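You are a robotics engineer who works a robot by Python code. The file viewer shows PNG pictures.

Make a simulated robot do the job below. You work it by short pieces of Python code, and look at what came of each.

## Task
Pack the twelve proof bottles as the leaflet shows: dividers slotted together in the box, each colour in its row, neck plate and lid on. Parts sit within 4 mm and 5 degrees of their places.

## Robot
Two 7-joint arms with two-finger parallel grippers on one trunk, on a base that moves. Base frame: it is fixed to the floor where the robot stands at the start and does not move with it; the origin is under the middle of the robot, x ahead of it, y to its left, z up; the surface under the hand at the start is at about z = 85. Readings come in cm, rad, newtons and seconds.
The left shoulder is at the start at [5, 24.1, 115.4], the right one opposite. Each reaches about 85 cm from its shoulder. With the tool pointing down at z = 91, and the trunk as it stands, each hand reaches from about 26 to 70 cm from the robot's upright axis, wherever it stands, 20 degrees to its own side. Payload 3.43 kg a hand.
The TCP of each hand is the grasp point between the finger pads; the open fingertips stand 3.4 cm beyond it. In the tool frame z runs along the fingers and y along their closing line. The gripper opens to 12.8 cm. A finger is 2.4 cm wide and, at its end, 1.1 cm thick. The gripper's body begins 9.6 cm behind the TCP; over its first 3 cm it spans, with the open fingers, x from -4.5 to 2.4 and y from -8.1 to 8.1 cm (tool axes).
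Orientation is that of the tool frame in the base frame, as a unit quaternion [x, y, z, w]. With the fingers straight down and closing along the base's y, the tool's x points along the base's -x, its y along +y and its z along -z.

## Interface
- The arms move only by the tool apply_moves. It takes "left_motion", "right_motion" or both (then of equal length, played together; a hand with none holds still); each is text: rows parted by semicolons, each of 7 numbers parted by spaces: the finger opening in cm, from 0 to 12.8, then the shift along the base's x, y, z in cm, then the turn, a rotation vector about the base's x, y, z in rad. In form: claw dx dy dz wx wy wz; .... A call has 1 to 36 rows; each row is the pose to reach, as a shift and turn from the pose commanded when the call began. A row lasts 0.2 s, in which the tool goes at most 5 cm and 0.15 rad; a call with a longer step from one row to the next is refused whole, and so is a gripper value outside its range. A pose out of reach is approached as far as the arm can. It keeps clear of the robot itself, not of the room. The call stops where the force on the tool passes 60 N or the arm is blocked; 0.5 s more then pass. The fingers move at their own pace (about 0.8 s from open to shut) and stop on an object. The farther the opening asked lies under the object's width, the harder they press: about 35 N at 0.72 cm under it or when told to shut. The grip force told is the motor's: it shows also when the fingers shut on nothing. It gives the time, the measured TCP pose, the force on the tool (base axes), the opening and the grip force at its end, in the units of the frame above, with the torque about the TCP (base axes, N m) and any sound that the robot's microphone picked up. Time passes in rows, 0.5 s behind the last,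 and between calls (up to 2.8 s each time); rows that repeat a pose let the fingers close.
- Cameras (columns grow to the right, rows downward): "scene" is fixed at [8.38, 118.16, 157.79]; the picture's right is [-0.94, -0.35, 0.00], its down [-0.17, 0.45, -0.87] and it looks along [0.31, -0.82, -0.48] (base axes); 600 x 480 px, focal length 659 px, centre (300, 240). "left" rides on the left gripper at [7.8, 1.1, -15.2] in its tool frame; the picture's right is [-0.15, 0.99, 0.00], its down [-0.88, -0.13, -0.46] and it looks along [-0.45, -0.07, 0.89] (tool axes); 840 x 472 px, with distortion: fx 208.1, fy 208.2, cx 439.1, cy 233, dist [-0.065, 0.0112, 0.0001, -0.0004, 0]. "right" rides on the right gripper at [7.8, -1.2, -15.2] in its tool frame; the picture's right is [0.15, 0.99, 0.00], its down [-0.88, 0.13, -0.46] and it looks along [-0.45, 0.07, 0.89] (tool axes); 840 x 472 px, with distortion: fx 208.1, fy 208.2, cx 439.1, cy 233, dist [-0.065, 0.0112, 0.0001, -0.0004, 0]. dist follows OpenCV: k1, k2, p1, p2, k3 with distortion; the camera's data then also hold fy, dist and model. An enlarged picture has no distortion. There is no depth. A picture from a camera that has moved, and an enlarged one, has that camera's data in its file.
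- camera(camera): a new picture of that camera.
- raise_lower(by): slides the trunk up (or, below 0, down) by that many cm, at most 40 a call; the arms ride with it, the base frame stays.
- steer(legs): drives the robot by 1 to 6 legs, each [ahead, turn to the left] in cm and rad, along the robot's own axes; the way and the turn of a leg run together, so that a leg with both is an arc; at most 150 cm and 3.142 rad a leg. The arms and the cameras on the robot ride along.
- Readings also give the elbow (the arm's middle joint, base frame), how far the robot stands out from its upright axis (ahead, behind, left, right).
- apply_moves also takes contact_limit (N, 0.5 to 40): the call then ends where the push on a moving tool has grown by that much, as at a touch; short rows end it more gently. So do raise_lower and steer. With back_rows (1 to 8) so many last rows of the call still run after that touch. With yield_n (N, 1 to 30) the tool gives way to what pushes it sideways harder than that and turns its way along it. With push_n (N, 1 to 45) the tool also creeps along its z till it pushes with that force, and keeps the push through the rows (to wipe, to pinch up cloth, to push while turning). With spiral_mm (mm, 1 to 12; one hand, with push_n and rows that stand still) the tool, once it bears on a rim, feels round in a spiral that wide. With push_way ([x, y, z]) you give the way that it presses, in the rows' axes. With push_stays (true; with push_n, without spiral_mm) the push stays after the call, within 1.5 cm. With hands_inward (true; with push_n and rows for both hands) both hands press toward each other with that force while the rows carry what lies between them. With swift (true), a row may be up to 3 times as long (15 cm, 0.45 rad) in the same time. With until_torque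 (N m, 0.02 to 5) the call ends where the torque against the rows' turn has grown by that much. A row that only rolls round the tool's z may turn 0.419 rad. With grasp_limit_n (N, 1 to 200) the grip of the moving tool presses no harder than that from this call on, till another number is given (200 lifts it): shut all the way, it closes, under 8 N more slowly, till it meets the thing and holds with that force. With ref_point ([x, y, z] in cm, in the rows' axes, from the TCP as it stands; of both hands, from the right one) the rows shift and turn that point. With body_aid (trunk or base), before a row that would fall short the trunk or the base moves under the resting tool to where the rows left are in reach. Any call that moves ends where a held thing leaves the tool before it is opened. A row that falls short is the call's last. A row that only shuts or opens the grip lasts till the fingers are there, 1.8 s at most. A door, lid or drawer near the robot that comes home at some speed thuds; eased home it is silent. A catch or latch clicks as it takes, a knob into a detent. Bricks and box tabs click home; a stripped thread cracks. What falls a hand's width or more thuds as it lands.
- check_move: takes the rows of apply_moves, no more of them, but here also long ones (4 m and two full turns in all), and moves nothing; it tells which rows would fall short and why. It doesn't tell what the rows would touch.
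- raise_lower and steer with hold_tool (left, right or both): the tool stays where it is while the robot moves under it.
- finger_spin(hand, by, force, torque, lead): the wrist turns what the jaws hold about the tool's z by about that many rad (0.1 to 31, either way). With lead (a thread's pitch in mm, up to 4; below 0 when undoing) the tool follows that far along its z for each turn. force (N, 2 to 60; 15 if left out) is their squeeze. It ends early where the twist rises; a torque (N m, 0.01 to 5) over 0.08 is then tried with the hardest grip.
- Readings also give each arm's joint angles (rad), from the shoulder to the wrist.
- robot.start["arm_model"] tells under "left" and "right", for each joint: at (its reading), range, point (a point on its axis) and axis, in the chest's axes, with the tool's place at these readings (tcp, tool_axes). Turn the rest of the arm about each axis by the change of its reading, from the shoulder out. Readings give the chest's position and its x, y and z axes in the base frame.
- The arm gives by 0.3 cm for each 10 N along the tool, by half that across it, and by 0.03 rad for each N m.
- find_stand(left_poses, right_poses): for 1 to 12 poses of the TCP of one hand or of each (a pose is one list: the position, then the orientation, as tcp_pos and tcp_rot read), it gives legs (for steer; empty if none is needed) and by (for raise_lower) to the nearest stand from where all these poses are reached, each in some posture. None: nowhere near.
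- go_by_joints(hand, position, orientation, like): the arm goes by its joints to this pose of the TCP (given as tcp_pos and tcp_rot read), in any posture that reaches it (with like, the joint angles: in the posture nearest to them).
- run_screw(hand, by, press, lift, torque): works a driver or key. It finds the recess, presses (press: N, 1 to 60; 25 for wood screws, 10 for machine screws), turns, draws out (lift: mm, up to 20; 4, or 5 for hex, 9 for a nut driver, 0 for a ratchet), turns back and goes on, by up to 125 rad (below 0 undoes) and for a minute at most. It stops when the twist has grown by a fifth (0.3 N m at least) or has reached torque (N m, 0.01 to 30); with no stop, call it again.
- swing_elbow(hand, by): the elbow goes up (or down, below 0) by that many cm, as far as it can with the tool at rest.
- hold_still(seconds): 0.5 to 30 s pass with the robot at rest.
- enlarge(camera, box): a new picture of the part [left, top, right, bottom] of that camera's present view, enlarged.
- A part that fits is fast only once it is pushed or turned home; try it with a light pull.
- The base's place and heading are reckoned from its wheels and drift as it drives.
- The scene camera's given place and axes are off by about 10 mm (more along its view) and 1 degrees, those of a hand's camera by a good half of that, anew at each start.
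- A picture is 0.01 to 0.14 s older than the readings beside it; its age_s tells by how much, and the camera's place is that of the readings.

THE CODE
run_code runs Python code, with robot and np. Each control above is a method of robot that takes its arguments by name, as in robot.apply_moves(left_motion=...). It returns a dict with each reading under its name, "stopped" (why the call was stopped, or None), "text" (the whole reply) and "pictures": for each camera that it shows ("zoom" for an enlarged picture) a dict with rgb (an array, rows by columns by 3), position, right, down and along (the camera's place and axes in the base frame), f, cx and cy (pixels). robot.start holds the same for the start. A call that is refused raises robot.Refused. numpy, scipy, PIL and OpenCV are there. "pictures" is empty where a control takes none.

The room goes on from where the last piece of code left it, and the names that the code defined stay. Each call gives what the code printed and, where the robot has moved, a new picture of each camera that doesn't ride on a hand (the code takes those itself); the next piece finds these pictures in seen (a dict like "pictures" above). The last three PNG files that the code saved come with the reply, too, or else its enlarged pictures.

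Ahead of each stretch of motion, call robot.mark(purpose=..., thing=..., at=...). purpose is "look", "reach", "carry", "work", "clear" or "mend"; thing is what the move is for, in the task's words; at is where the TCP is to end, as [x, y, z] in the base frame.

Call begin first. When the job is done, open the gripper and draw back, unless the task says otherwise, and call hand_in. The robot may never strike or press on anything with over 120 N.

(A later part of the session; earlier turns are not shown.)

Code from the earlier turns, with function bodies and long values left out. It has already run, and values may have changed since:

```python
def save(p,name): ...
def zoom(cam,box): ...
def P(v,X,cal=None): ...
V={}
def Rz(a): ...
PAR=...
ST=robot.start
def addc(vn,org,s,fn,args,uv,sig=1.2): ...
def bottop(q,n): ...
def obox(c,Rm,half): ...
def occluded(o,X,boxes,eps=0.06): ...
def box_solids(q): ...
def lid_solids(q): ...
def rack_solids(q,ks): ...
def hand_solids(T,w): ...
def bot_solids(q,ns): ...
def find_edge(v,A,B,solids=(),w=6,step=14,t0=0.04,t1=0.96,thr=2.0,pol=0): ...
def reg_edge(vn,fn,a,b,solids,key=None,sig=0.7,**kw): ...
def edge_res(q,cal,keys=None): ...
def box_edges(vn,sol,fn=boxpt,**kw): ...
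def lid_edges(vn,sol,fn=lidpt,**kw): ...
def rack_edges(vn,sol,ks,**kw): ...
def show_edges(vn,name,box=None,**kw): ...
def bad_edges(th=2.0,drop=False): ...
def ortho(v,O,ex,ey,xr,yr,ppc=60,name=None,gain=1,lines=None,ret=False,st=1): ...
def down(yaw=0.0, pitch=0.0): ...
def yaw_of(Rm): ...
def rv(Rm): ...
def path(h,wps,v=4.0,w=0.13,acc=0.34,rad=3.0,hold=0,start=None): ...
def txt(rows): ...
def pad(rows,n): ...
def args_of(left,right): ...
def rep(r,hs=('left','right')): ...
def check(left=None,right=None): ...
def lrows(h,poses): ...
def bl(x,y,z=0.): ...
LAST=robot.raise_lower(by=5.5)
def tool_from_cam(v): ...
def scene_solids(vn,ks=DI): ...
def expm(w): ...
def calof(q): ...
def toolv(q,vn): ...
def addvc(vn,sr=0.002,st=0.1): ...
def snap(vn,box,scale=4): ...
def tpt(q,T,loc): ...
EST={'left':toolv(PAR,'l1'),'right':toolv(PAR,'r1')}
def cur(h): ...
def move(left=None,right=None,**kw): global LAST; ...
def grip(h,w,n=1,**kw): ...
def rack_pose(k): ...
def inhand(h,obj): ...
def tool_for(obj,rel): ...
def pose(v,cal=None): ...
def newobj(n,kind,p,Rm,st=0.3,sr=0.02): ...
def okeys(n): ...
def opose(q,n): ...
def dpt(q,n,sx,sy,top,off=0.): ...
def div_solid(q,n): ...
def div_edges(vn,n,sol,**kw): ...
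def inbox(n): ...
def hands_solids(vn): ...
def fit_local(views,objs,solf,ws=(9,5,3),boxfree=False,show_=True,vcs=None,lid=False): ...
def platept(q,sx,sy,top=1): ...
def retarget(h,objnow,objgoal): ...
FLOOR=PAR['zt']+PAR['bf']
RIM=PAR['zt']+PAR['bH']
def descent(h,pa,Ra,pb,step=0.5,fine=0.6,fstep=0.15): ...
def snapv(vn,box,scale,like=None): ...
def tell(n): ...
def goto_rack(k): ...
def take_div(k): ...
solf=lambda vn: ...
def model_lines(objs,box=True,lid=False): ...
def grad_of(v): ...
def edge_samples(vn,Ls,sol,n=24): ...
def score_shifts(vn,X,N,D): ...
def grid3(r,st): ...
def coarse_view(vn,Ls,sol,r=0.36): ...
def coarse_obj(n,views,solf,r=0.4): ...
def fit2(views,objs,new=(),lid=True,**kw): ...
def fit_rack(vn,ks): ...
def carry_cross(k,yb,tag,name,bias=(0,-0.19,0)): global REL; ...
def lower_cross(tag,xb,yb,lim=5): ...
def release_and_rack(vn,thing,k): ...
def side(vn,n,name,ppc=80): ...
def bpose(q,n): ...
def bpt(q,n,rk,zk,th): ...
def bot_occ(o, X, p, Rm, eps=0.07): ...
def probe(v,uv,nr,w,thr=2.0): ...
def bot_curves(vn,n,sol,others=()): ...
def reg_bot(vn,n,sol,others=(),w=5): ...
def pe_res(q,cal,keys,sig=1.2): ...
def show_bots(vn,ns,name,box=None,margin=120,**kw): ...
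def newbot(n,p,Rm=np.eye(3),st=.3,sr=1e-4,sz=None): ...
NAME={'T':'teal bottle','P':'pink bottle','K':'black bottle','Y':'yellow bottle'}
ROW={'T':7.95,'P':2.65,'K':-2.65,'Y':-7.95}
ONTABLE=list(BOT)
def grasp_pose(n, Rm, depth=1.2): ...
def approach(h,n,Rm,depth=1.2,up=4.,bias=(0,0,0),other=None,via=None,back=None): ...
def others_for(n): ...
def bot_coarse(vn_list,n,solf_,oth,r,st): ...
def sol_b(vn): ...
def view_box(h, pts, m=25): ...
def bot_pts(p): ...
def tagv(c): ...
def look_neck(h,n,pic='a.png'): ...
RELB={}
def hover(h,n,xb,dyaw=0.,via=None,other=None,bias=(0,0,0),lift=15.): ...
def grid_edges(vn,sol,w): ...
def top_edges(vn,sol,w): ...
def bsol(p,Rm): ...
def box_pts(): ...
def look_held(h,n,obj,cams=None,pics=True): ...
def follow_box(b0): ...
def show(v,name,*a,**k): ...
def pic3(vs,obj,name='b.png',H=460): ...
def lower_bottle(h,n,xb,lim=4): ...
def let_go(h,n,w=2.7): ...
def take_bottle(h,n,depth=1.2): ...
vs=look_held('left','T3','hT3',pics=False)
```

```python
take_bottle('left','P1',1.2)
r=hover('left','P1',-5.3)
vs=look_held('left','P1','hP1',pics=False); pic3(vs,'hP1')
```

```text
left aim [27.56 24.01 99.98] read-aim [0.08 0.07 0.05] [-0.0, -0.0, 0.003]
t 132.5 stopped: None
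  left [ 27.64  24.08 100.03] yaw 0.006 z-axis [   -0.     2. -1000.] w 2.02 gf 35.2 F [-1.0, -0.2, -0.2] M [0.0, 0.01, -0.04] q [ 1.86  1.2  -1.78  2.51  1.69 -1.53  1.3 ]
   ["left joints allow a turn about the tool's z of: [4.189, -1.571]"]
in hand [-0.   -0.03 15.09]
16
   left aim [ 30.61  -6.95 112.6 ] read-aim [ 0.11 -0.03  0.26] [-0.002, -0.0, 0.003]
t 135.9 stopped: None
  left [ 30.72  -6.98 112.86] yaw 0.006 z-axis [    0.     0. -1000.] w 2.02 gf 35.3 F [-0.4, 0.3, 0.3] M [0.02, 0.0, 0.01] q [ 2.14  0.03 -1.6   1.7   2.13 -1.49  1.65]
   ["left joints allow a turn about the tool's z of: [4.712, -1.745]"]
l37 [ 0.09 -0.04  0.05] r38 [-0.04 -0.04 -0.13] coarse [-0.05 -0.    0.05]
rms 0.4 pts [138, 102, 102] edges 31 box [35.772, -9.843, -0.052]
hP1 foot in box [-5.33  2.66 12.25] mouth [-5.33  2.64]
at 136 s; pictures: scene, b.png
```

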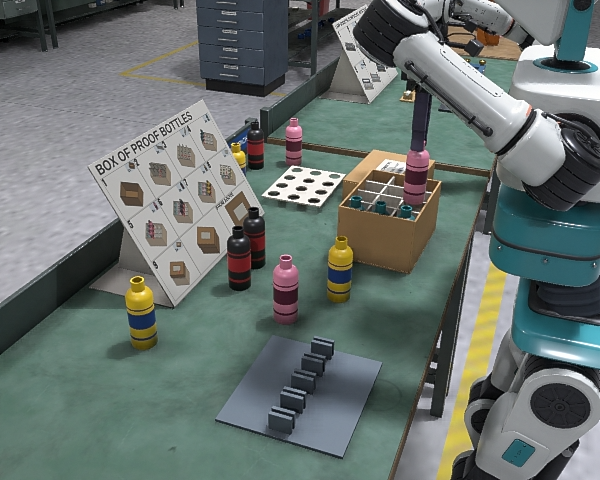

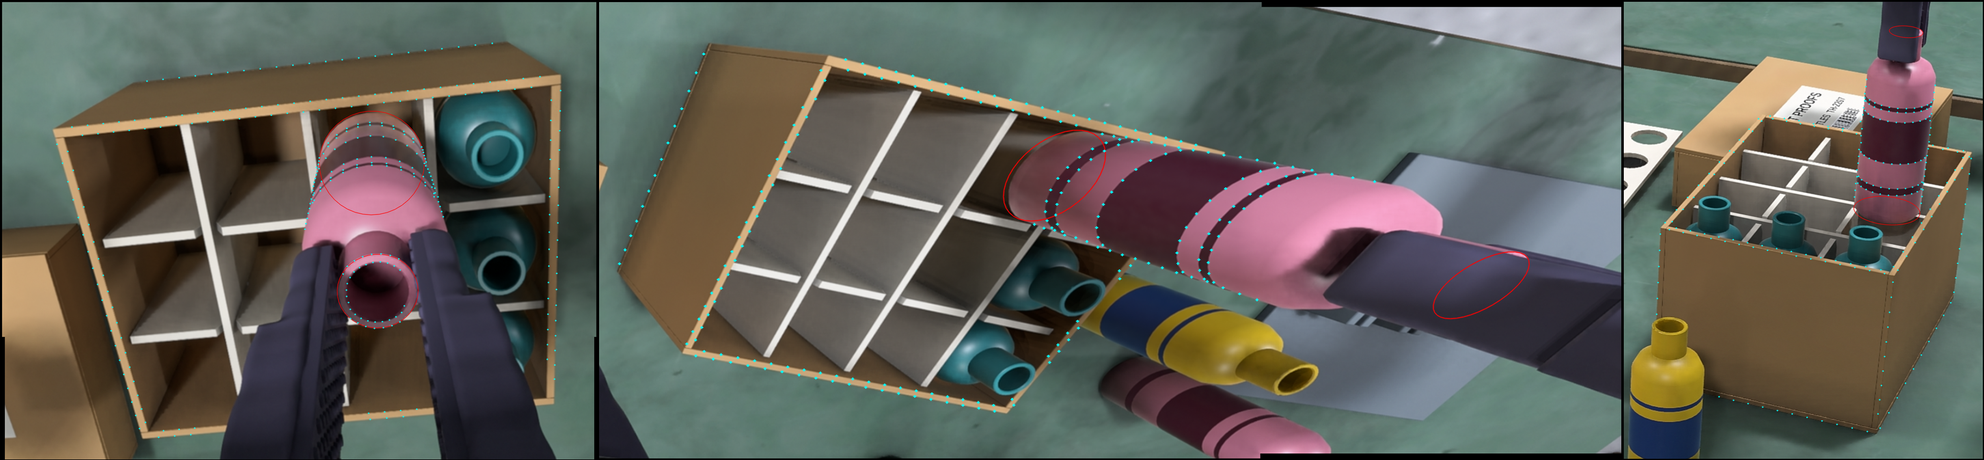

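```python
r=lower_bottle('left','P1',-5.3)
let_go('left','P1',3.2)
r=approach('left','P2',down(0),depth=1.2,up=4.)
look_neck('left','P2'); d=grasp_pose('P2',down(0),1.2)-EST['left'][0]; print(d); assert np.abs(d).max()<0.35
take_bottle('left','P2',1.2)
r=hover('left','P2',5.3)
vs=look_held('left','P2','hP2',pics=False); pic3(vs,'hP2')
```

```text
28 [ 0.    0.03  0.01 -0.05 -0.   -0.    0.  ] -12.368766224536458
   left aim [ 30.73  -6.93 100.34] read-aim [0.16 0.06 0.18] [0.001, 0.0, 0.002]
t 142.5 stopped: stopped in row 28 (left hand): the force on the tool changed by as much as was asked; the commanded pose now lies on the row's line, as far along as the tool got
  left [ 30.89  -6.87 100.52] yaw 0.006 z-axis [   -0.     2. -1000.] w 2.02 gf 35.4 F [0.6, 0.6, 1.2] M [0.05, 0.02, -0.02] q [ 1.97 -0.02 -1.81  1.83  1.92 -1.25  1.74]
   ["left joints allow a turn about the tool's z of: [4.712, -1.571]", "stopped in row 28 (left hand): the force on the tool changed by as much as was asked; the commanded pose now lies on the row's line, as far along as the tool got"]
above floor by reading 0.06
   left aim [ 30.73  -6.93 100.46] read-aim [0.16 0.06 0.05] [0.001, 0.0, 0.002]
t 143.0 stopped: None
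  left [ 30.89  -6.87 100.51] yaw 0.006 z-axis [   -0.     2. -1000.] w 3.23 gf 0.0 F [-1.1, -0.1, -0.1] M [-0.03, -0.01, 0.03] q [ 1.97 -0.02 -1.81  1.83  1.92 -1.25  1.74]
   ['left_mean force: [0.23, -0.06, 0.21]', 'right_mean force: [0.01, 0.29, -0.07]', "left joints allow a turn about the tool's z of: [4.712, -1.571]"]
   left aim [ 46.12  24.91 100.  ] read-aim [-0.05  0.07  0.04] [0.004, 0.004, 0.002]
t 146.0 stopped: None
  left [ 46.07  24.98 100.04] yaw 0.002 z-axis [   -4.     4. -1000.] w 4.33 gf 0.1 F [1.0, -0.4, -0.3] M [-0.01, 0.0, -0.01] q [ 1.92  0.86 -1.96  1.79  1.77 -1.42  0.87]
   ["left joints allow a turn about the tool's z of: [3.84, -2.094]"]
rms 0.58 n 169
l40_0=-0.001(0.001)  l40_1=0.002(0.002)  l40_2=-0.000(0.002)  l40_3=-0.043(0.023)  l40_4=-0.002(0.009)  l40_5=-0.014(0.048)
tool [46.06 24.99 99.94] aim [ 46.12  24.91 100.  ] [0.0013, 0.0047, 0.0002]
a.png origin (86, 68) scale 1.3761
[ 0.06 -0.08  0.06]
   left aim [46.13 24.9  99.94] read-aim [ 0.01 -0.12  0.08] [-0.005, -0.003, 0.002]
t 147.0 stopped: None
  left [ 46.14  24.78 100.02] yaw 0.002 z-axis [   -2.    -4. -1000.] w 2.04 gf 35.4 F [-1.5, 0.2, 0.6] M [0.01, 0.01, 0.0] q [ 1.92  0.86 -1.95  1.79  1.77 -1.41  0.87]
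   ["left joints allow a turn about the tool's z of: [3.84, -2.094]"]
in hand [-0.06 -0.02 15.06]
16
   left aim [ 41.21  -7.48 112.57] read-aim [ 0.1  -0.09 -0.04] [0.001, -0.003, 0.002]
t 150.5 stopped: None
  left [ 41.31  -7.57 112.53] yaw 0.002 z-axis [   -2.     2. -1000.] w 2.04 gf 35.0 F [-0.3, 0.1, 0.1] M [0.03, 0.01, 0.02] q [ 2.1  -0.04 -1.74  1.33  2.13 -1.53  1.31]
   ["left joints allow a turn about the tool's z of: [4.363, -2.094]"]
l41 [-0.18 -0.09  0.14] r42 [-0.04 -0.04 -0.13] coarse [ 0.05  0.05 -0.1 ]
rms 0.39 pts [137, 110, 102] edges 29 box [35.774, -9.848, -0.052]
hP2 foot in box [ 5.31  2.77 12.15] mouth [5.36 2.66]
at 151 s; pictures: scene, a.png, b.png
```

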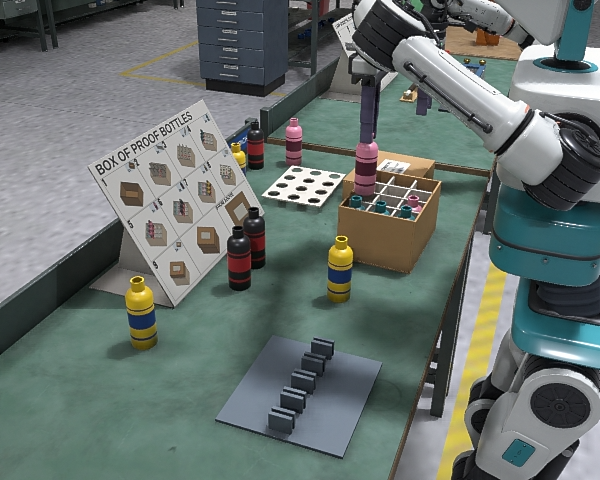

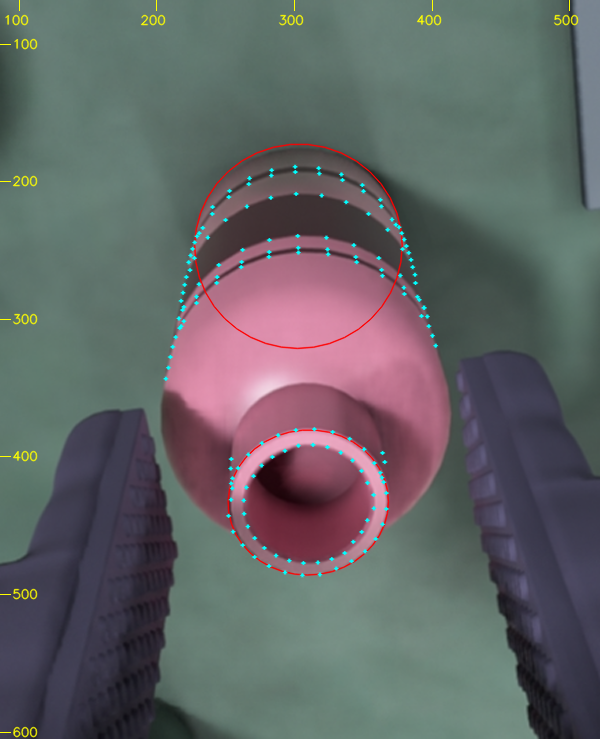

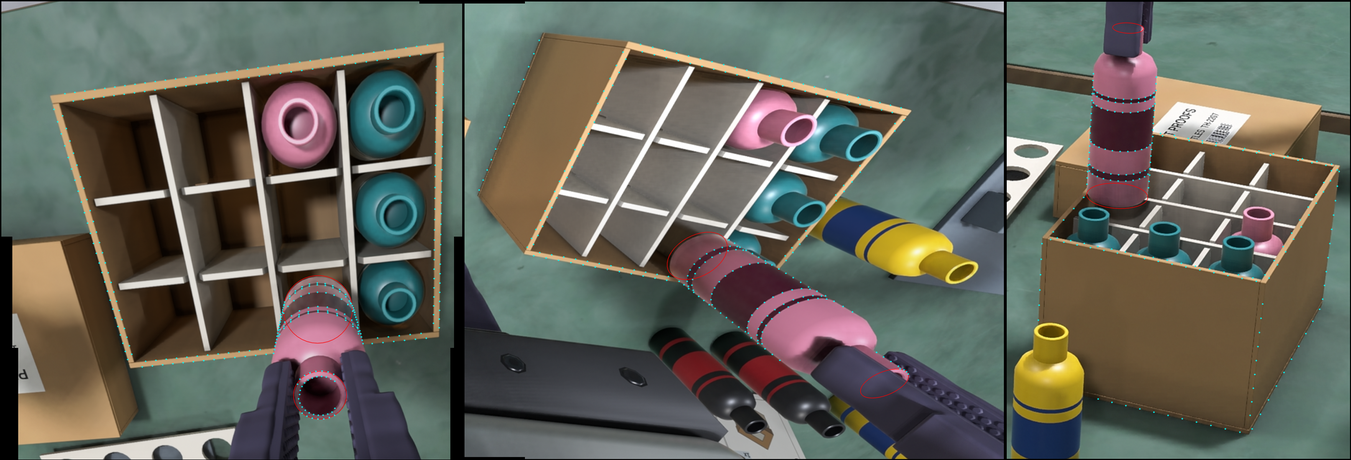

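```python
r=lower_bottle('left','P2',5.3)
let_go('left','P2',3.2)
EST['right']=toolv(PAR,vs[1])
AM=ST['arm_model']
def fk(h,qj):
    m=AM[h]; Rm=np.eye(3); t=np.zeros(3); pts=[]
    for a,p,ax,q_ in zip(m['at'],m['point'],m['axis'],qj):
        p=np.array(p); ax=np.array(ax)/np.linalg.norm(ax); pts.append(Rm@p+t); E=expm(ax*(q_-a)); t=t+Rm@(p-E@p); Rm=Rm@E
    c=np.array(LAST['chest position'])
    return Rm@np.array(m['tcp'])+t+c,Rm@np.array(m['tool_axes']).T,np.array(pts)+c
def ik_track(h,poses,q0=None):
    q=np.array(LAST[h+'_joint angles'] if q0 is None else q0,float); out=[]
    for p,Rm in poses:
        for it in range(30):
            P0,R0,_=fk(h,q); e=np.r_[(p-P0)/30,rv(Rm@R0.T)]
            if np.abs(e).max()<1e-4: break
            J=np.zeros((6,7))
            for j in range(7):
                d=q.copy(); d[j]+=1e-4; P1,R1,_=fk(h,d); J[:,j]=np.r_[(P1-P0)/30,rv(R1@R0.T)]/1e-4
            q=q+J.T@np.linalg.solve(J@J.T+1e-4*np.eye(6),e)
        out.append(q.copy())
    return np.array(out)
def rows2poses(h,rows,start=None):
    p0,R0=start or cur(h); return [(p0+r_[1:4],expm(r_[4:])@R0) for r_ in rows]
print(fk('right',LAST['right_joint angles'])[0],LAST['right_tcp_pos'])
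park=lrows('left',[(EST['left'][0]+[0,0,4],down(0)),([58,12,104],down(0))]+[([58,12,104],down(0))]*4)
for n,pitch,yaw,cell in (('P3',.55,-.25,0),('K3',.8,-.15,0),('Y3',.7,.05,-5.3)):
  for y2 in (.7,1.0,1.3):
    Rg=down(yaw,pitch); g=grasp_pose(n,Rg); rel=(Rg.T@(opose(PAR,'b'+n)[0]-g),Rg.T); pt,Rt=tool_for((bl(cell,ROW[n[0]],FLOOR),Rz(y2-yaw)),rel)
    ps=[(g+[0,0,4],Rg),(g,Rg),(g+[0,0,15.8],Rg),(pt+[0,0,15],Rt),(pt,Rt),(pt+[0,0,4],Rt)]
    print(n,y2,end=' '); check(left=park,right=lrows('right',ps))
    rows=path('right',[(p,Rm,None,0.1) for p,Rm in ps[:5]]); Q=ik_track('right',rows2poses('right',rows)); print('   ',Q[-1],'j7 range',Q[:,6].min().round(2),Q[:,6].max().round(2))
```

```text
28 [ 0.   -0.07  0.01 -0.05 -0.01 -0.    0.  ] -12.269167068309997
   left aim [ 41.13  -7.45 100.31] read-aim [ 0.05 -0.06  0.06] [0.005, 0.001, 0.001]
t 156.4 stopped: None
  left [ 41.18  -7.51 100.37] yaw 0.002 z-axis [    0.    -4. -1000.] w 2.04 gf 34.3 F [-0.5, -0.3, 1.1] M [-0.02, -0.01, -0.01] q [ 1.93 -0.04 -1.89  1.46  1.98 -1.29  1.39]
   ["left joints allow a turn about the tool's z of: [4.363, -1.745]"]
above floor by reading -0.06
   left aim [ 41.13  -7.45 100.31] read-aim [ 0.06  0.02 -0.06] [0.005, 0.001, 0.001]
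t 157.1 stopped: None
  left [ 41.19  -7.43 100.25] yaw 0.002 z-axis [    0.    -4. -1000.] w 3.24 gf 0.1 F [1.1, 0.1, -1.1] M [0.01, -0.02, 0.04] q [ 1.92 -0.04 -1.89  1.46  1.97 -1.29  1.39]
   ['left_mean force: [0.01, -0.07, 0.26]', 'right_mean force: [-0.12, -0.32, 0.13]', "left joints allow a turn about the tool's z of: [4.363, -1.745]"]
[ 35.7  -38.18 109.99] [35.86, -38.09, 110.05]
P3 0.7 right hand would fall short: row 5 (row 5: joint 4 at its end (1 is at the shoulder); short by 4.0 cm and 0.0 rad; the last pose is in reach with the trunk moved by -5.0 cm; with body_aid the robot looks for a place from which the rows are in reach)
    [ 1.5   0.84 -1.52  2.52 -2.07  1.31 -2.1 ] j7 range -2.79 -2.1
P3 1.0 every row is in reach
    [ 1.43  0.95 -1.45  2.45 -1.89  1.16 -2.6 ] j7 range -2.79 -2.47
P3 1.3 right hand would fall short: row 5, 6 (row 5: joint 7 at its end (1 is at the shoulder); short by 10.1 cm and 0.0 rad; another posture of the arm reaches the last pose; with body_aid the robot looks for a place from which the rows are in reach)
    [ 1.38  0.98 -1.38  2.33 -1.65  1.11 -3.1 ] j7 range -3.1 -2.47
K3 0.7 right hand would fall short: row 4, 5, 6 (row 4: joint 4 at its end (1 is at the shoulder); short by 5.2 cm and 0.105 rad; the last pose is in reach with the trunk moved by -20.0 cm; with body_aid the robot looks for a place from which the rows are in reach)
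    [ 1.28  1.32 -1.55  2.71 -2.43  0.95 -2.24] j7 range -2.75 -2.24
K3 1.0 right hand would fall short: row 5, 6 (row 5: joint 4 at its end (1 is at the shoulder); short by 13.0 cm and 0.0 rad; the last pose is in reach with the trunk moved by -10.0 cm; with body_aid the robot looks for a place from which the rows are in reach)
    [ 1.27  1.43 -1.48  2.55 -1.92  0.7  -2.94] j7 range -2.96 -2.47
K3 1.3 right hand would fall short: row 4, 5, 6 (row 4: joint 7 at its end (1 is at the shoulder); short by 24.0 cm and 0.733 rad; another posture of the arm reaches the last pose; with body_aid the robot looks for a place from which the rows are in reach)
    [ 1.21  1.39 -1.38  2.36 -1.39  0.76 -3.62] j7 range -3.62 -2.47
Y3 0.7 right hand would fall short: row 4, 5, 6 (row 4: joint 4 at its end (1 is at the shoulder); short by 7.3 cm and 0.105 rad; the last pose is in reach with the trunk moved by -20.0 cm; with body_aid the robot looks for a place from which the rows are in reach)
    [ 1.34  1.66 -1.56  2.83 -2.17  0.88 -2.5 ] j7 range -2.7 -2.45
Y3 1.0 right hand would fall short: row 4, 5, 6 (row 4: joint 4, 7 at its end (1 is at the shoulder); short by 2.3 cm and 0.052 rad; the last pose is in reach with the trunk moved by -15.0 cm; with body_aid the robot looks for a place from which the rows are in reach)
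    [ 1.31  1.71 -1.49  2.68 -1.68  0.76 -3.18] j7 range -3.19 -2.45
Y3 1.3 right hand would fall short: row 4, 5, 6 (row 4: joint 7 at its end (1 is at the shoulder); short by 18.1 cm and 0.489 rad; another posture of the arm reaches the last pose; with body_aid the robot looks for a place from which the rows are in reach)
    [ 1.25  1.64 -1.39  2.5  -1.3   0.85 -3.73] j7 range -3.73 -2.45
at 157 s; pictures: scene
```

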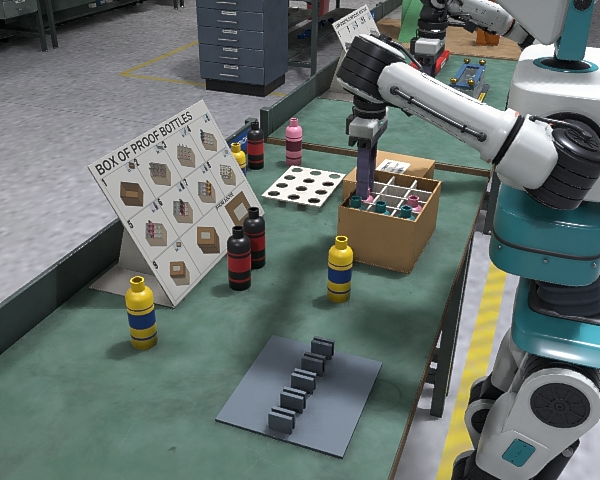

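```python
def flip(yaw,pitch): return down(yaw+np.pi,-pitch)
for n,pitch,yaw,cell in (('P3',.55,-.25,0),('K3',.8,-.15,0),('Y3',.7,.05,-5.3),('Y3',.7,.05,0)):
  for y2 in (1.2,1.52):
    Rg=flip(yaw,pitch); g=grasp_pose(n,Rg); rel=(Rg.T@(opose(PAR,'b'+n)[0]-g),Rg.T); pt,Rt=tool_for((bl(cell,ROW[n[0]],FLOOR),Rz(y2-yaw)),rel)
    mid=((EST['right'][0]+g)/2+[0,0,3],down(-1.6+yaw/2,0))
    ps=[mid,(g+[0,0,4],Rg),(g,Rg),(g+[0,0,15.8],Rg),(pt+[0,0,15],Rt),(pt,Rt)]
    rr=lrows('right',ps)
    for i in range(1,len(rr)):
        v_=rr[i,4:]; alt=v_*(1-2*np.pi/np.linalg.norm(v_))
        if np.linalg.norm(alt-rr[i-1,4:])<np.linalg.norm(v_-rr[i-1,4:]): rr[i,4:]=alt
    print(n,cell,y2,end=' '); check(left=park,right=rr)
    rows=path('right',[(p,Rm,None,0.1) for p,Rm in ps]); Q=ik_track('right',rows2poses('right',rows)); print('   ',Q[-1],'min',Q.min(0),'max',Q.max(0))
```

```text
P3 0 1.2 every row is in reach
    [ 1.41  0.98 -1.42  2.37 -1.73  1.11  0.21] min [ 1.41  0.68 -1.45  0.81 -1.9   1.11 -2.43] max [ 1.77  1.36 -1.19  2.37 -1.29  1.92  0.48]
P3 0 1.52 every row is in reach
    [ 1.37  0.96 -1.37  2.23 -1.48  1.14 -0.29] min [ 1.37  0.66 -1.45  0.78 -1.9   1.12 -2.43] max [ 1.76  1.36 -1.17  2.23 -1.15  1.92  0.48]
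K3 0 1.2 every row is in reach
    [ 1.26  1.41 -1.44  2.43 -1.54  0.71 -0.28] min [ 1.26  0.54 -1.46  0.73 -2.05  0.71 -2.43] max [ 1.74  1.42 -1.16  2.44 -1.15  1.92  0.5 ]
K3 0 1.52 every row is in reach
    [ 1.2   1.3  -1.33  2.21 -1.16  0.92 -0.82] min [ 1.2   0.53 -1.46  0.72 -2.05  0.83 -2.43] max [ 1.74  1.35 -1.13  2.22 -0.95  1.92  0.5 ]
Y3 -5.3 1.2 right hand would fall short: row 6 (row 6: joint 4 at its end (1 is at the shoulder); short by 10.9 cm and 0.0 rad; the last pose is in reach with the trunk moved by -15.0 cm; with body_aid the robot looks for a place from which the rows are in reach)
    [ 1.3   1.67 -1.45  2.56 -1.41  0.81 -0.43] min [ 1.3   0.36 -1.47  0.83 -2.02  0.81 -2.42] max [ 1.74  1.68 -1.09  2.57 -0.99  1.92  0.57]
Y3 -5.3 1.52 every row is in reach
    [ 1.24  1.54 -1.35  2.38 -1.15  0.99 -0.86] min [ 1.24  0.36 -1.47  0.83 -2.02  0.97 -2.42] max [ 1.74  1.55 -1.07  2.38 -0.87  1.92  0.57]
Y3 0 1.2 every row is in reach
    [ 1.27  1.52 -1.38  2.38 -1.38  0.86 -0.44] min [ 1.27  0.37 -1.47  0.85 -2.02  0.86 -2.42] max [ 1.74  1.52 -1.11  2.39 -1.07  1.92  0.57]
Y3 0 1.52 every row is in reach
    [ 1.22  1.4  -1.29  2.19 -1.14  1.06 -0.88] min [ 1.22  0.36 -1.47  0.83 -2.02  0.97 -2.42] max [ 1.74  1.4  -1.08  2.19 -0.94  1.92  0.57]
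at 157 s; pictures: scene
```

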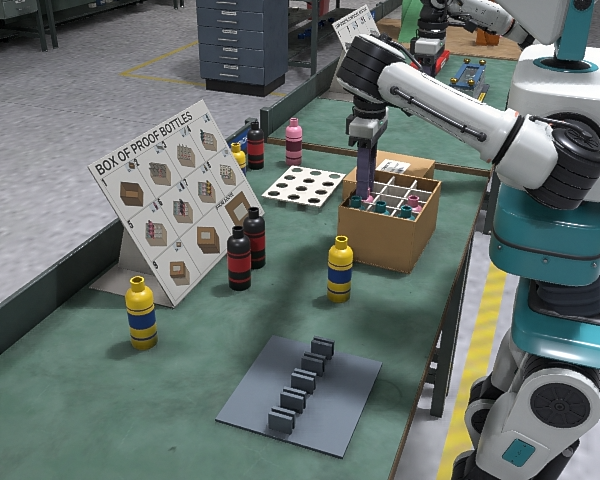

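```python
_bc=bot_curves
def bot_curves(vn,n,sol,others=()):
    out=_bc(vn,n,sol,others); v=V[vn]; o,_=pose(v); p,Rm=opose(PAR,n); c=Rm.T@(o-p)
    if np.hypot(c[0],c[1])<0.3*(c[2]-10):
        th=np.arange(0,2*np.pi,np.pi/18); zz=np.full(len(th),9.9); X=bpt(PAR,n,'oR',zz,th); ok=~occluded(o,X,sol)
        ok&=(np.cos(th)*c[0]+np.sin(th)*c[1])<PAR['oR']
        if ok.sum()>1:
            uv=P(v,X); t=P(v,bpt(PAR,n,'oR',zz,th+.01))-uv; t/=np.linalg.norm(t,axis=1,keepdims=True)
            out.append(('oR',zz[ok],th[ok],X[ok],uv[ok],np.stack([-t[:,1],t[:,0]],1)[ok]))
    return out
RgP3=flip(-.25,.55); g=grasp_pose('P3',RgP3,1.35)
RK2=down(-0.85); gk=grasp_pose('K2',RK2)
robot.mark(purpose='reach',thing='pink bottle',at=list(map(float,g)))
mid=((EST['right'][0]+g)/2+[0,0,3],down(-1.7,-0.1),4.4,8)
rw=path('right',[mid,(g+[0,0,5],RgP3,4.4,2.5),(g,RgP3,4.4)],v=3.9,w=0.145,hold=1)
p0,R0=cur('left'); lw=path('left',[(p0+[0,0,5],R0,None,2.5),(gk+[0,0,8],RK2,4.4)],v=3.2,w=0.12)
print(len(rw),len(lw),np.linalg.norm(np.diff(rw[:,4:],axis=0),axis=1).max()); rr=check(left=lw,right=rw)
assert 'every row' in rr['text']
r=move(left=lw,right=rw)
look_neck('right','P3'); d=grasp_pose('P3',RgP3,1.35)-EST['right'][0]; print(d)
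save(robot.camera(camera='right')['pictures']['right'],'b.png'); save(zoom('scene',[250,90,330,170]),'c.png')
```

```text
28 12 0.14251760769835498
every row is in reach
   left aim [ 59.19   9.74 108.  ] read-aim [ 0.07 -0.   -0.03] [-0.004, 0.002, 0.001]
   right aim [ 70.55 -43.59  99.87] read-aim [ 0.08 -0.11  0.03] [-0.0, 0.001, -0.0]
t 163.0 stopped: None
  left [ 59.26   9.74 107.97] yaw -0.849 z-axis [   -2.    -4. -1000.] w 4.35 gf 0.1 F [-0.5, -0.3, -0.3] M [-0.01, -0.01, 0.02] q [ 1.86  0.16 -1.79  0.86  1.9  -1.63 -0.17]
  right [ 70.63 -43.7   99.9 ] yaw 2.891 z-axis [ 506. -130. -853.] w 4.53 gf 0.1 F [-0.5, -0.3, -0.2] M [-0.02, -0.06, -0.01] q [ 1.51  0.76 -1.48  0.95 -1.89  1.09  0.5 ]
   ["left joints allow a turn about the tool's z of: [2.793, -3.316]", "right joints allow a turn about the tool's z of: [2.618, -3.491]"]
rms 0.55 n 185
r44_0=-0.001(0.001)  r44_1=-0.002(0.001)  r44_2=0.000(0.002)  r44_3=-0.014(0.011)  r44_4=0.144(0.011)  r44_5=-0.121(0.051)
tool [ 70.47 -43.48  99.8 ] aim [ 70.55 -43.59  99.87] [-0.0031, -0.003, 0.0013]
a.png origin (46, 28) scale 1.3605
[ 0.08 -0.11  0.07]
at 163 s; pictures: scene, a.png, b.png, c.png
```

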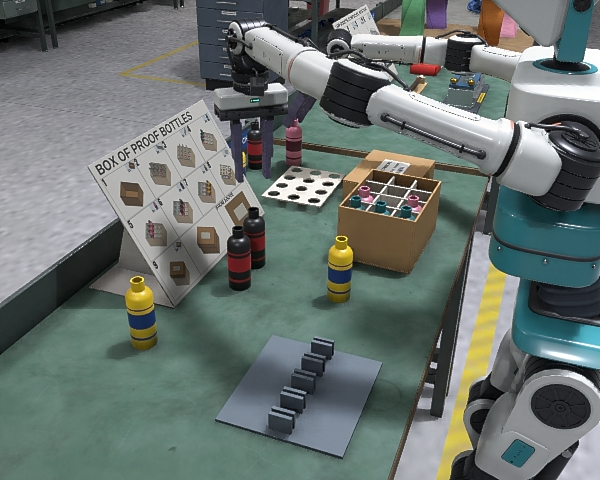

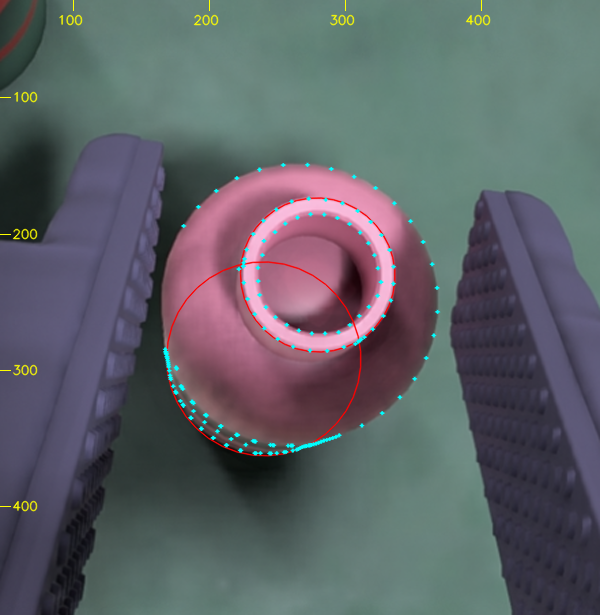

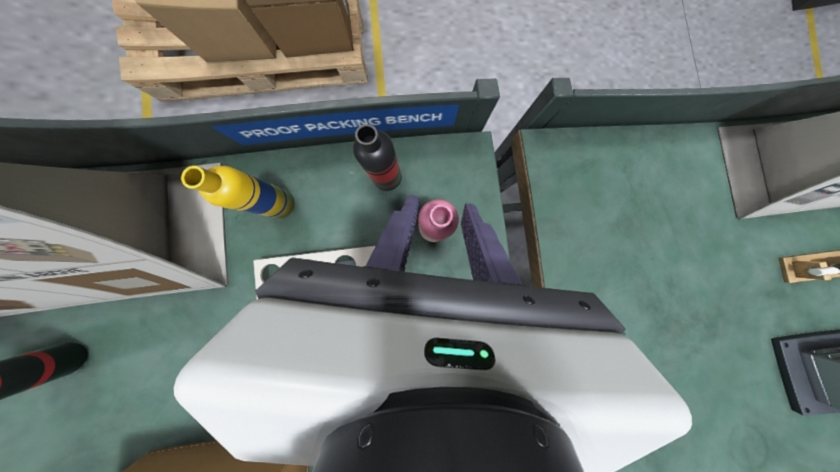

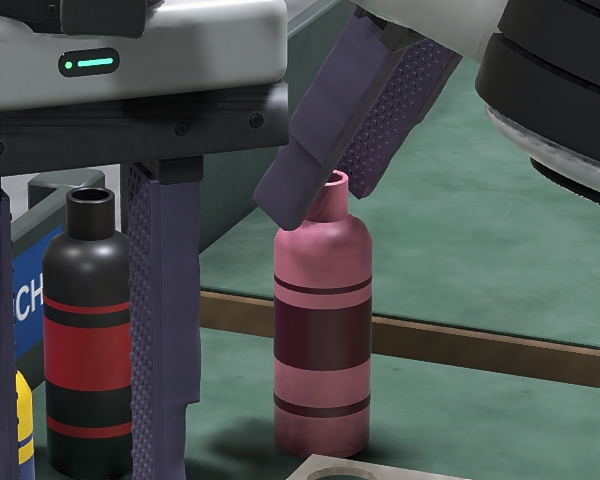

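```python
take_bottle('right','P3',1.35)
r=hover('right','P3',0.,dyaw=1.77)
vs=look_held('right','P3','hP3',pics=False); pic3(vs,'hP3')
```

```text
right aim [ 70.54 -43.58  99.87] read-aim [ 0.08 -0.16  0.07] [0.003, 0.004, -0.001]
t 163.9 stopped: None
  right [ 70.62 -43.74  99.94] yaw 2.891 z-axis [ 506. -130. -853.] w 2.07 gf 34.8 F [-0.8, -0.2, -0.4] M [-0.01, -0.01, 0.03] q [ 1.51  0.76 -1.48  0.94 -1.88  1.09  0.49]
   ["right joints allow a turn about the tool's z of: [2.618, -3.491]"]
in hand [-6.94 -0.03 13.33]
21
   right aim [ 35.85  -8.31 112.49] read-aim [ 0.03 -0.23 -0.1 ] [-0.003, 0.002, -0.001]
t 168.3 stopped: None
  right [ 35.88  -8.54 112.39] yaw -1.621 z-axis [  27.  522. -852.] w 2.02 gf 35.5 F [-0.1, -0.5, -0.4] M [-0.03, 0.02, -0.01] q [ 1.61  0.92 -1.21  2.15 -1.2   1.35 -0.23]
   ["right joints allow a turn about the tool's z of: [3.316, -2.793]"]
r45 [-0.22 -0.04 -0.04] l46 [-0.09  0.09  0.  ] coarse [ 0.05 -0.2  -0.2 ]
rms 0.45 pts [74, 116, 129] edges 29 box [35.767, -9.851, -0.051]
hP3 foot in box [ 0.07  2.48 11.99] mouth [0.05 2.45]
at 168 s; pictures: scene, b.png
```

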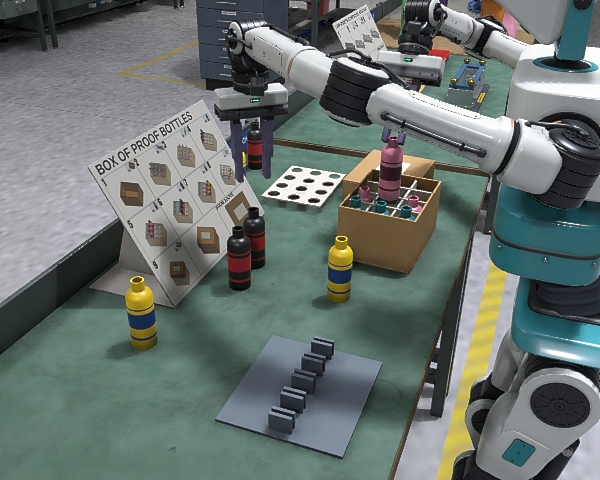

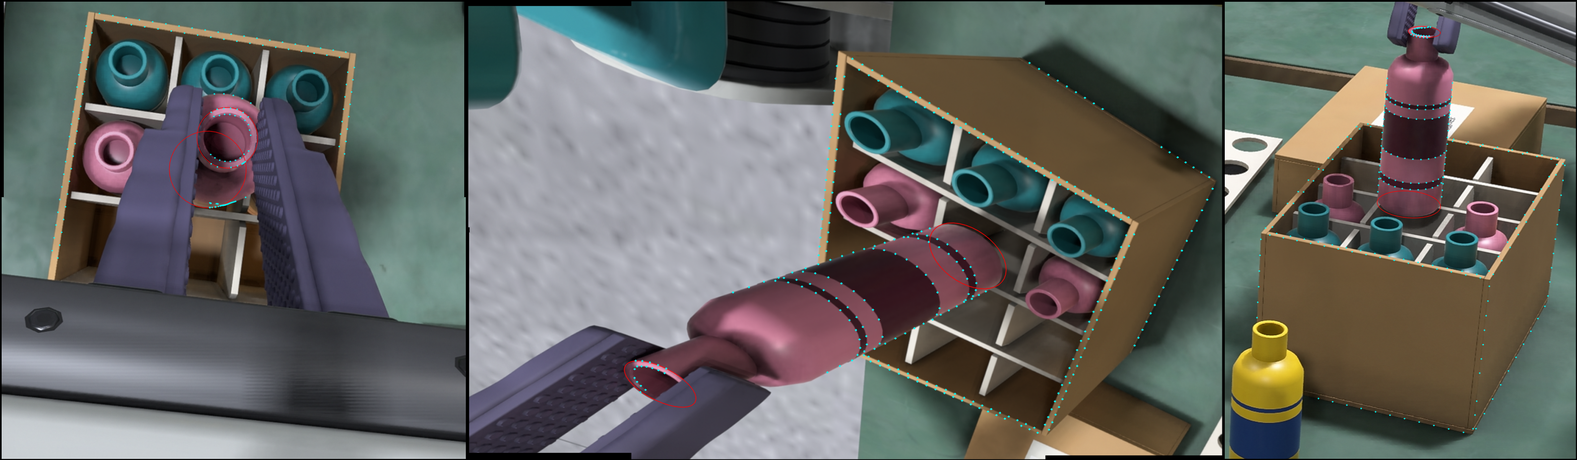

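```python
EST['left']=toolv(PAR,vs[1])
r=lower_bottle('right','P3',0.)
let_go('right','P3',3.2)
RgK3=flip(-.15,.8); g=grasp_pose('K3',RgK3,1.4); gk=grasp_pose('K2',RK2,1.2)
robot.mark(purpose='reach',thing='black bottles',at=list(map(float,gk)))
p0,R0=cur('right'); rw=path('right',[(p0+[0,0,5],R0,None,2.5),(g+[0,0,5],RgK3,4.4,2.5),(g,RgK3,4.4)],v=3.9,w=0.145,hold=1)
lw=path('left',[(gk,RK2,4.4)],v=2.,acc=.3)
rr=check(left=lw,right=rw); assert 'every row' in rr['text']
r=move(left=lw,right=rw)
look_neck('right','K3','c.png'); print(grasp_pose('K3',RgK3,1.4)-EST['right'][0])
look_neck('left','K2','a.png'); print(grasp_pose('K2',RK2,1.2)-EST['left'][0])
```

```text
28 [ 0.   -0.04  0.21 -0.05 -0.    0.   -0.  ] -12.101760672749919
   right aim [ 35.84  -8.36 100.38] read-aim [0.07 0.1  0.08] [0.0, -0.0, -0.002]
t 174.2 stopped: None
  right [ 35.91  -8.26 100.46] yaw -1.622 z-axis [  27.  522. -853.] w 2.02 gf 35.7 F [0.4, -0.8, -1.1] M [0.0, 0.01, 0.0] q [ 1.37  0.96 -1.37  2.23 -1.49  1.14 -0.29]
   ["right joints allow a turn about the tool's z of: [3.316, -2.618]"]
above floor by reading -0.04
   right aim [ 35.84  -8.36 100.38] read-aim [0.07 0.09 0.06] [0.0, -0.0, -0.002]
t 175.0 stopped: None
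  right [ 35.91  -8.27 100.44] yaw -1.622 z-axis [  27.  522. -853.] w 3.27 gf 0.0 F [-0.7, -0.5, 0.3] M [0.03, -0.01, -0.01] q [ 1.37  0.96 -1.37  2.23 -1.49  1.14 -0.29]
   ['left_mean force: [-0.07, 0.08, 0.15]', 'right_mean force: [0.13, -0.03, -0.34]', "right joints allow a turn about the tool's z of: [3.316, -2.618]"]
every row is in reach
   left aim [ 59.19   9.74 100.  ] read-aim [ 0.11  0.09 -0.12] [0.008, -0.001, 0.001]
   right aim [ 78.46 -37.26  99.49] read-aim [0.01 0.07 0.12] [0.002, 0.007, -0.002]
t 179.4 stopped: None
  left [59.3   9.83 99.88] yaw -0.849 z-axis [    1.     8. -1000.] w 4.35 gf 0.2 F [-0.4, 0.1, 0.2] M [0.01, -0.01, -0.02] q [ 1.74  0.18 -1.84  0.94  1.84 -1.48 -0.13]
  right [ 78.47 -37.19  99.61] yaw 2.990 z-axis [ 704. -107. -702.] w 4.36 gf 0.1 F [-0.5, -0.3, 0.5] M [-0.01, 0.05, 0.02] q [ 1.42  0.56 -1.39  0.77 -2.08  0.81  0.5 ]
   ["left joints allow a turn about the tool's z of: [2.793, -3.142]", "right joints allow a turn about the tool's z of: [2.618, -3.491]"]
rms 0.59 n 158
r48_0=0.003(0.001)  r48_1=-0.002(0.002)  r48_2=0.000(0.002)  r48_3=-0.115(0.023)  r48_4=0.251(0.013)  r48_5=-0.029(0.048)
tool [ 78.28 -37.03  99.66] aim [ 78.46 -37.26  99.49] [0.0003, 0.0043, -0.0006]
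c.png origin (24, 33) scale 1.3953
[ 0.18 -0.23 -0.17]
rms 0.43 n 166
l49_0=0.000(0.001)  l49_1=0.001(0.001)  l49_2=-0.000(0.002)  l49_3=-0.118(0.014)  l49_4=0.077(0.018)  l49_5=0.045(0.045)
tool [ 59.19   9.76 100.02] aim [ 59.19   9.74 100.  ] [0.0067, -0.003, 0.0007]
a.png origin (110, 92) scale 1.3667
[-0.01 -0.02 -0.02]
at 179 s; pictures: scene, c.png, a.png
```

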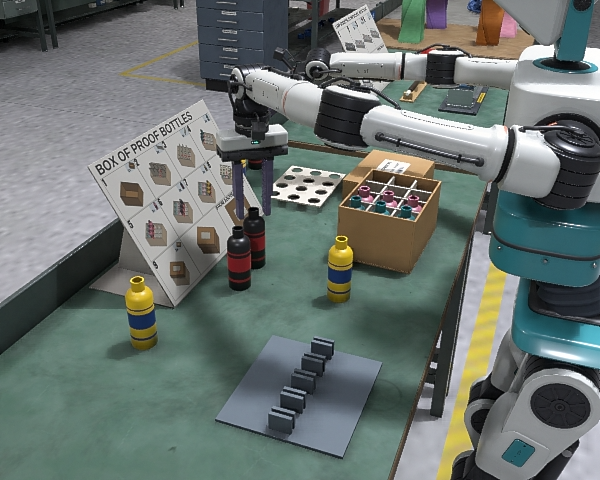

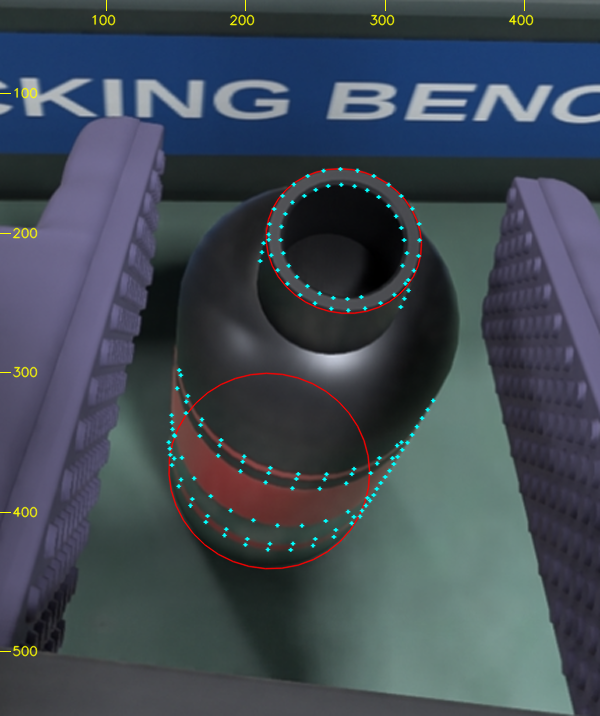

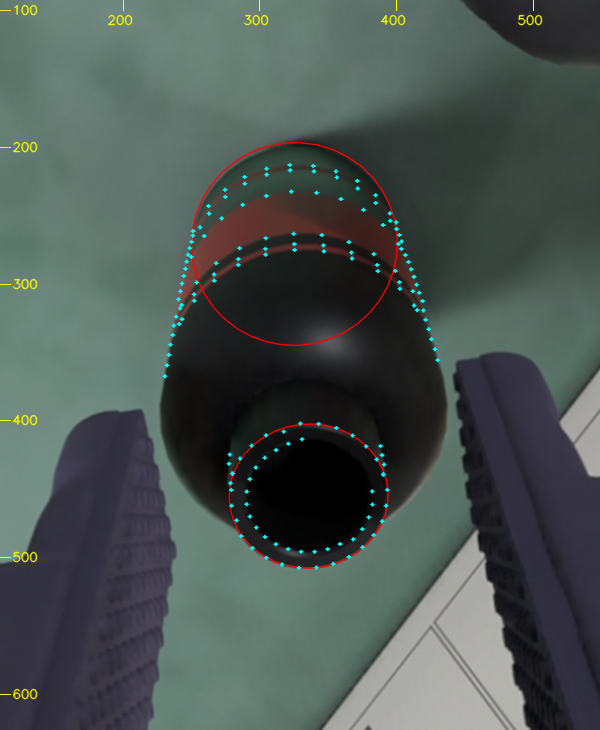

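```python
def hover(h,n,xb,dyaw=0.,via=None,other=None,bias=(0,0,0),lift=15.,lean=(0,0,0)):
    p0,R0=cur(h); o=(bl(xb,ROW[n[0]],RIM+0.5)+bias,Rz(dyaw)); pt,Rt=tool_for(o,RELB[h])
    robot.mark(purpose='carry',thing=NAME[n[0]],at=list(map(float,pt-[0,0,12.2])))
    rows=path(h,[(p0+[0,0,lift+.8]+lean,R0,None,2.5)]+(via or [])+[(pt+[0,0,3],Rt,None,2.),(pt,Rt,None)],v=3.9,w=0.14,hold=1); print(len(rows))
    rr=check(**{h:rows},**(other or {})); assert 'every row' in rr['text']
    return move(**{h:rows},**(other or {}))
take_bottle('left','K2',1.2)
r=hover('left','K2',5.3,dyaw=0.8,lean=np.array([-1.,-.7,0]))
vs=look_held('left','K2','hK2',cams=['left','scene'],pics=False); pic3(vs,'hK2',H=600)
```

```text
left aim [ 59.17   9.72 100.02] read-aim [ 0.11 -0.04  0.04] [0.001, 0.002, -0.0]
t 180.5 stopped: None
  left [ 59.28   9.68 100.06] yaw -0.849 z-axis [    1.     8. -1000.] w 2.04 gf 35.2 F [-0.8, -1.0, -0.1] M [0.0, -0.01, 0.01] q [ 1.74  0.18 -1.84  0.93  1.84 -1.49 -0.13]
   ["left joints allow a turn about the tool's z of: [2.793, -3.142]"]
in hand [-0.04 -0.08 15.14]
15
every row is in reach
   left aim [ 40.93 -12.79 112.65] read-aim [ 0.21 -0.13 -0.1 ] [-0.001, 0.003, 0.001]
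t 183.7 stopped: None
  left [ 41.14 -12.92 112.55] yaw -0.048 z-axis [   -6.     6. -1000.] w 2.04 gf 35.3 F [0.6, 0.6, -0.2] M [-0.01, 0.0, 0.01] q [ 2.09 -0.22 -1.74  1.11  2.15 -1.56  1.23]
   ["left joints allow a turn about the tool's z of: [4.189, -0.873]"]
l50 [0.   0.   0.09] coarse [ 0.1  -0.15 -0.1 ]
rms 0.46 pts [129, 94] edges 21 box [35.769, -9.852, -0.052]
hK2 foot in box [ 5.34 -2.8  12.13] mouth [ 5.44 -2.73]
at 184 s; pictures: scene, b.png
```

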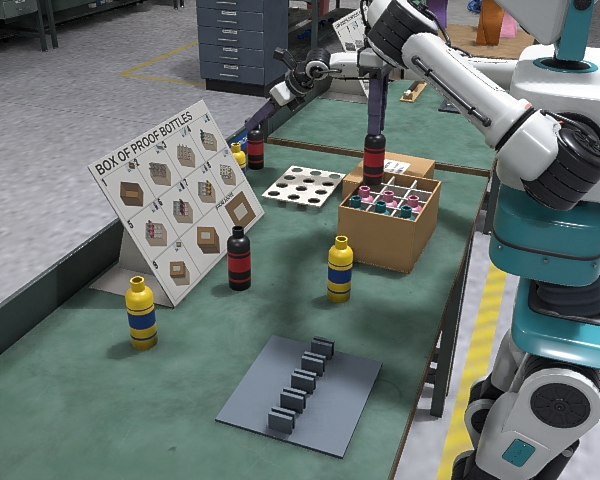

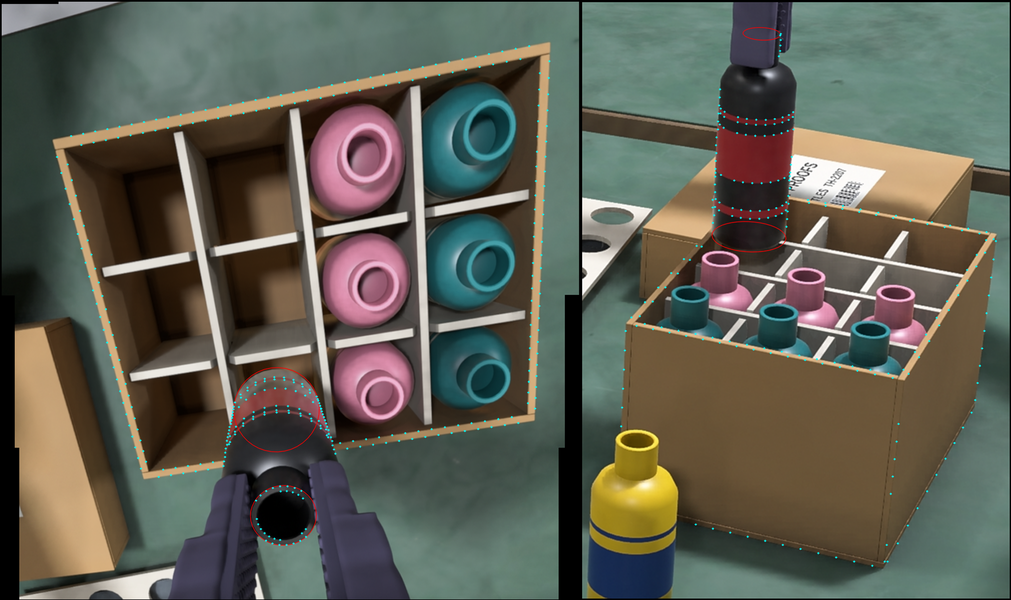

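```python
r=lower_bottle('left','K2',5.3)
let_go('left','K2',3.2)
robot.mark(purpose='reach',thing='black bottle',at=list(map(float,grasp_pose('K3',RgK3,1.4))))
take_bottle('right','K3',1.4)
RK1=down(-0.85); gk=grasp_pose('K1',RK1,1.2); p0,R0=cur('left')
lw=path('left',[(p0+[0,0,5],R0,None,2.5),(gk+[0,0,8],RK1,4.4)],v=3.8,w=0.13)
r=hover('right','K3',0.,dyaw=1.67,other=dict(left=lw),lean=np.array([-1.,.3,0]),bias=np.array([-.05,.15,.1]))
vs=look_held('right','K3','hK3',pics=False); pic3(vs,'hK3')
```

```text
28 [ 0.   -0.15  0.08 -0.05  0.   -0.01 -0.  ] -12.248766199860555
   left aim [ 40.88 -12.8  100.34] read-aim [ 0.01  0.07 -0.  ] [0.001, -0.003, -0.0]
t 189.6 stopped: None
  left [ 40.89 -12.73 100.34] yaw -0.050 z-axis [    4.    10. -1000.] w 2.03 gf 34.4 F [0.5, 0.1, -0.3] M [0.0, -0.04, 0.0] q [ 1.93 -0.23 -1.9   1.26  2.04 -1.32  1.32]
   ["left joints allow a turn about the tool's z of: [4.363, -1.222]"]
above floor by reading -0.12
   left aim [ 40.88 -12.8  100.34] read-aim [-0.01  0.07 -0.  ] [0.001, -0.003, -0.0]
t 190.4 stopped: None
  left [ 40.87 -12.73 100.34] yaw -0.050 z-axis [    4.    10. -1000.] w 3.26 gf 0.0 F [-0.5, 0.0, -0.3] M [0.0, -0.02, 0.0] q [ 1.93 -0.23 -1.9   1.26  2.04 -1.32  1.32]
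   ['left_mean force: [0.14, 0.15, 0.06]', 'right_mean force: [-0.07, 0.19, 0.13]', "left joints allow a turn about the tool's z of: [4.363, -1.222]"]
   right aim [ 78.47 -37.25  99.49] read-aim [ 0.22 -0.15  0.03] [0.001, 0.003, -0.001]
t 191.5 stopped: None
  right [ 78.69 -37.4   99.52] yaw 2.990 z-axis [ 704. -107. -702.] w 2.03 gf 34.8 F [-0.3, 0.1, 0.0] M [0.02, -0.04, 0.0] q [ 1.42  0.55 -1.39  0.74 -2.07  0.81  0.48]
   ["right joints allow a turn about the tool's z of: [2.618, -3.491]"]
in hand [-9.13 -0.   11.56]
20
every row is in reach
   left aim [ 58.59  18.17 108.  ] read-aim [-0.09  0.26 -0.01] [-0.005, -0.002, 0.003]
   right aim [ 35.49 -14.21 112.22] read-aim [ 0.12 -0.13 -0.13] [0.0, 0.0, 0.001]
t 195.9 stopped: None
  left [ 58.5   18.43 107.99] yaw -0.847 z-axis [    2.    -5. -1000.] w 4.34 gf 0.0 F [0.3, -0.5, 0.0] M [-0.02, -0.04, 0.01] q [ 1.91  0.4  -1.87  1.06  1.92 -1.57 -0.23]
  right [ 35.61 -14.34 112.09] yaw -1.622 z-axis [  36.  714. -699.] w 2.06 gf 34.7 F [-0.4, 0.1, -0.1] M [0.0, 0.01, -0.01] q [ 1.36  1.26 -1.06  2.19 -1.    1.19 -0.61]
   ["left joints allow a turn about the tool's z of: [2.793, -3.316]", "right joints allow a turn about the tool's z of: [3.665, -2.443]"]
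r52 [-0.04 -0.09  0.14] l53 [-0.13  0.    0.05] coarse [ 0.15 -0.25 -0.1 ]
rms 0.42 pts [68, 126, 120] edges 29 box [35.765, -9.85, -0.051]
hK3 foot in box [ 0.1  -2.68 12.22] mouth [ 0.11 -2.7 ]
at 196 s; pictures: scene, b.png
```

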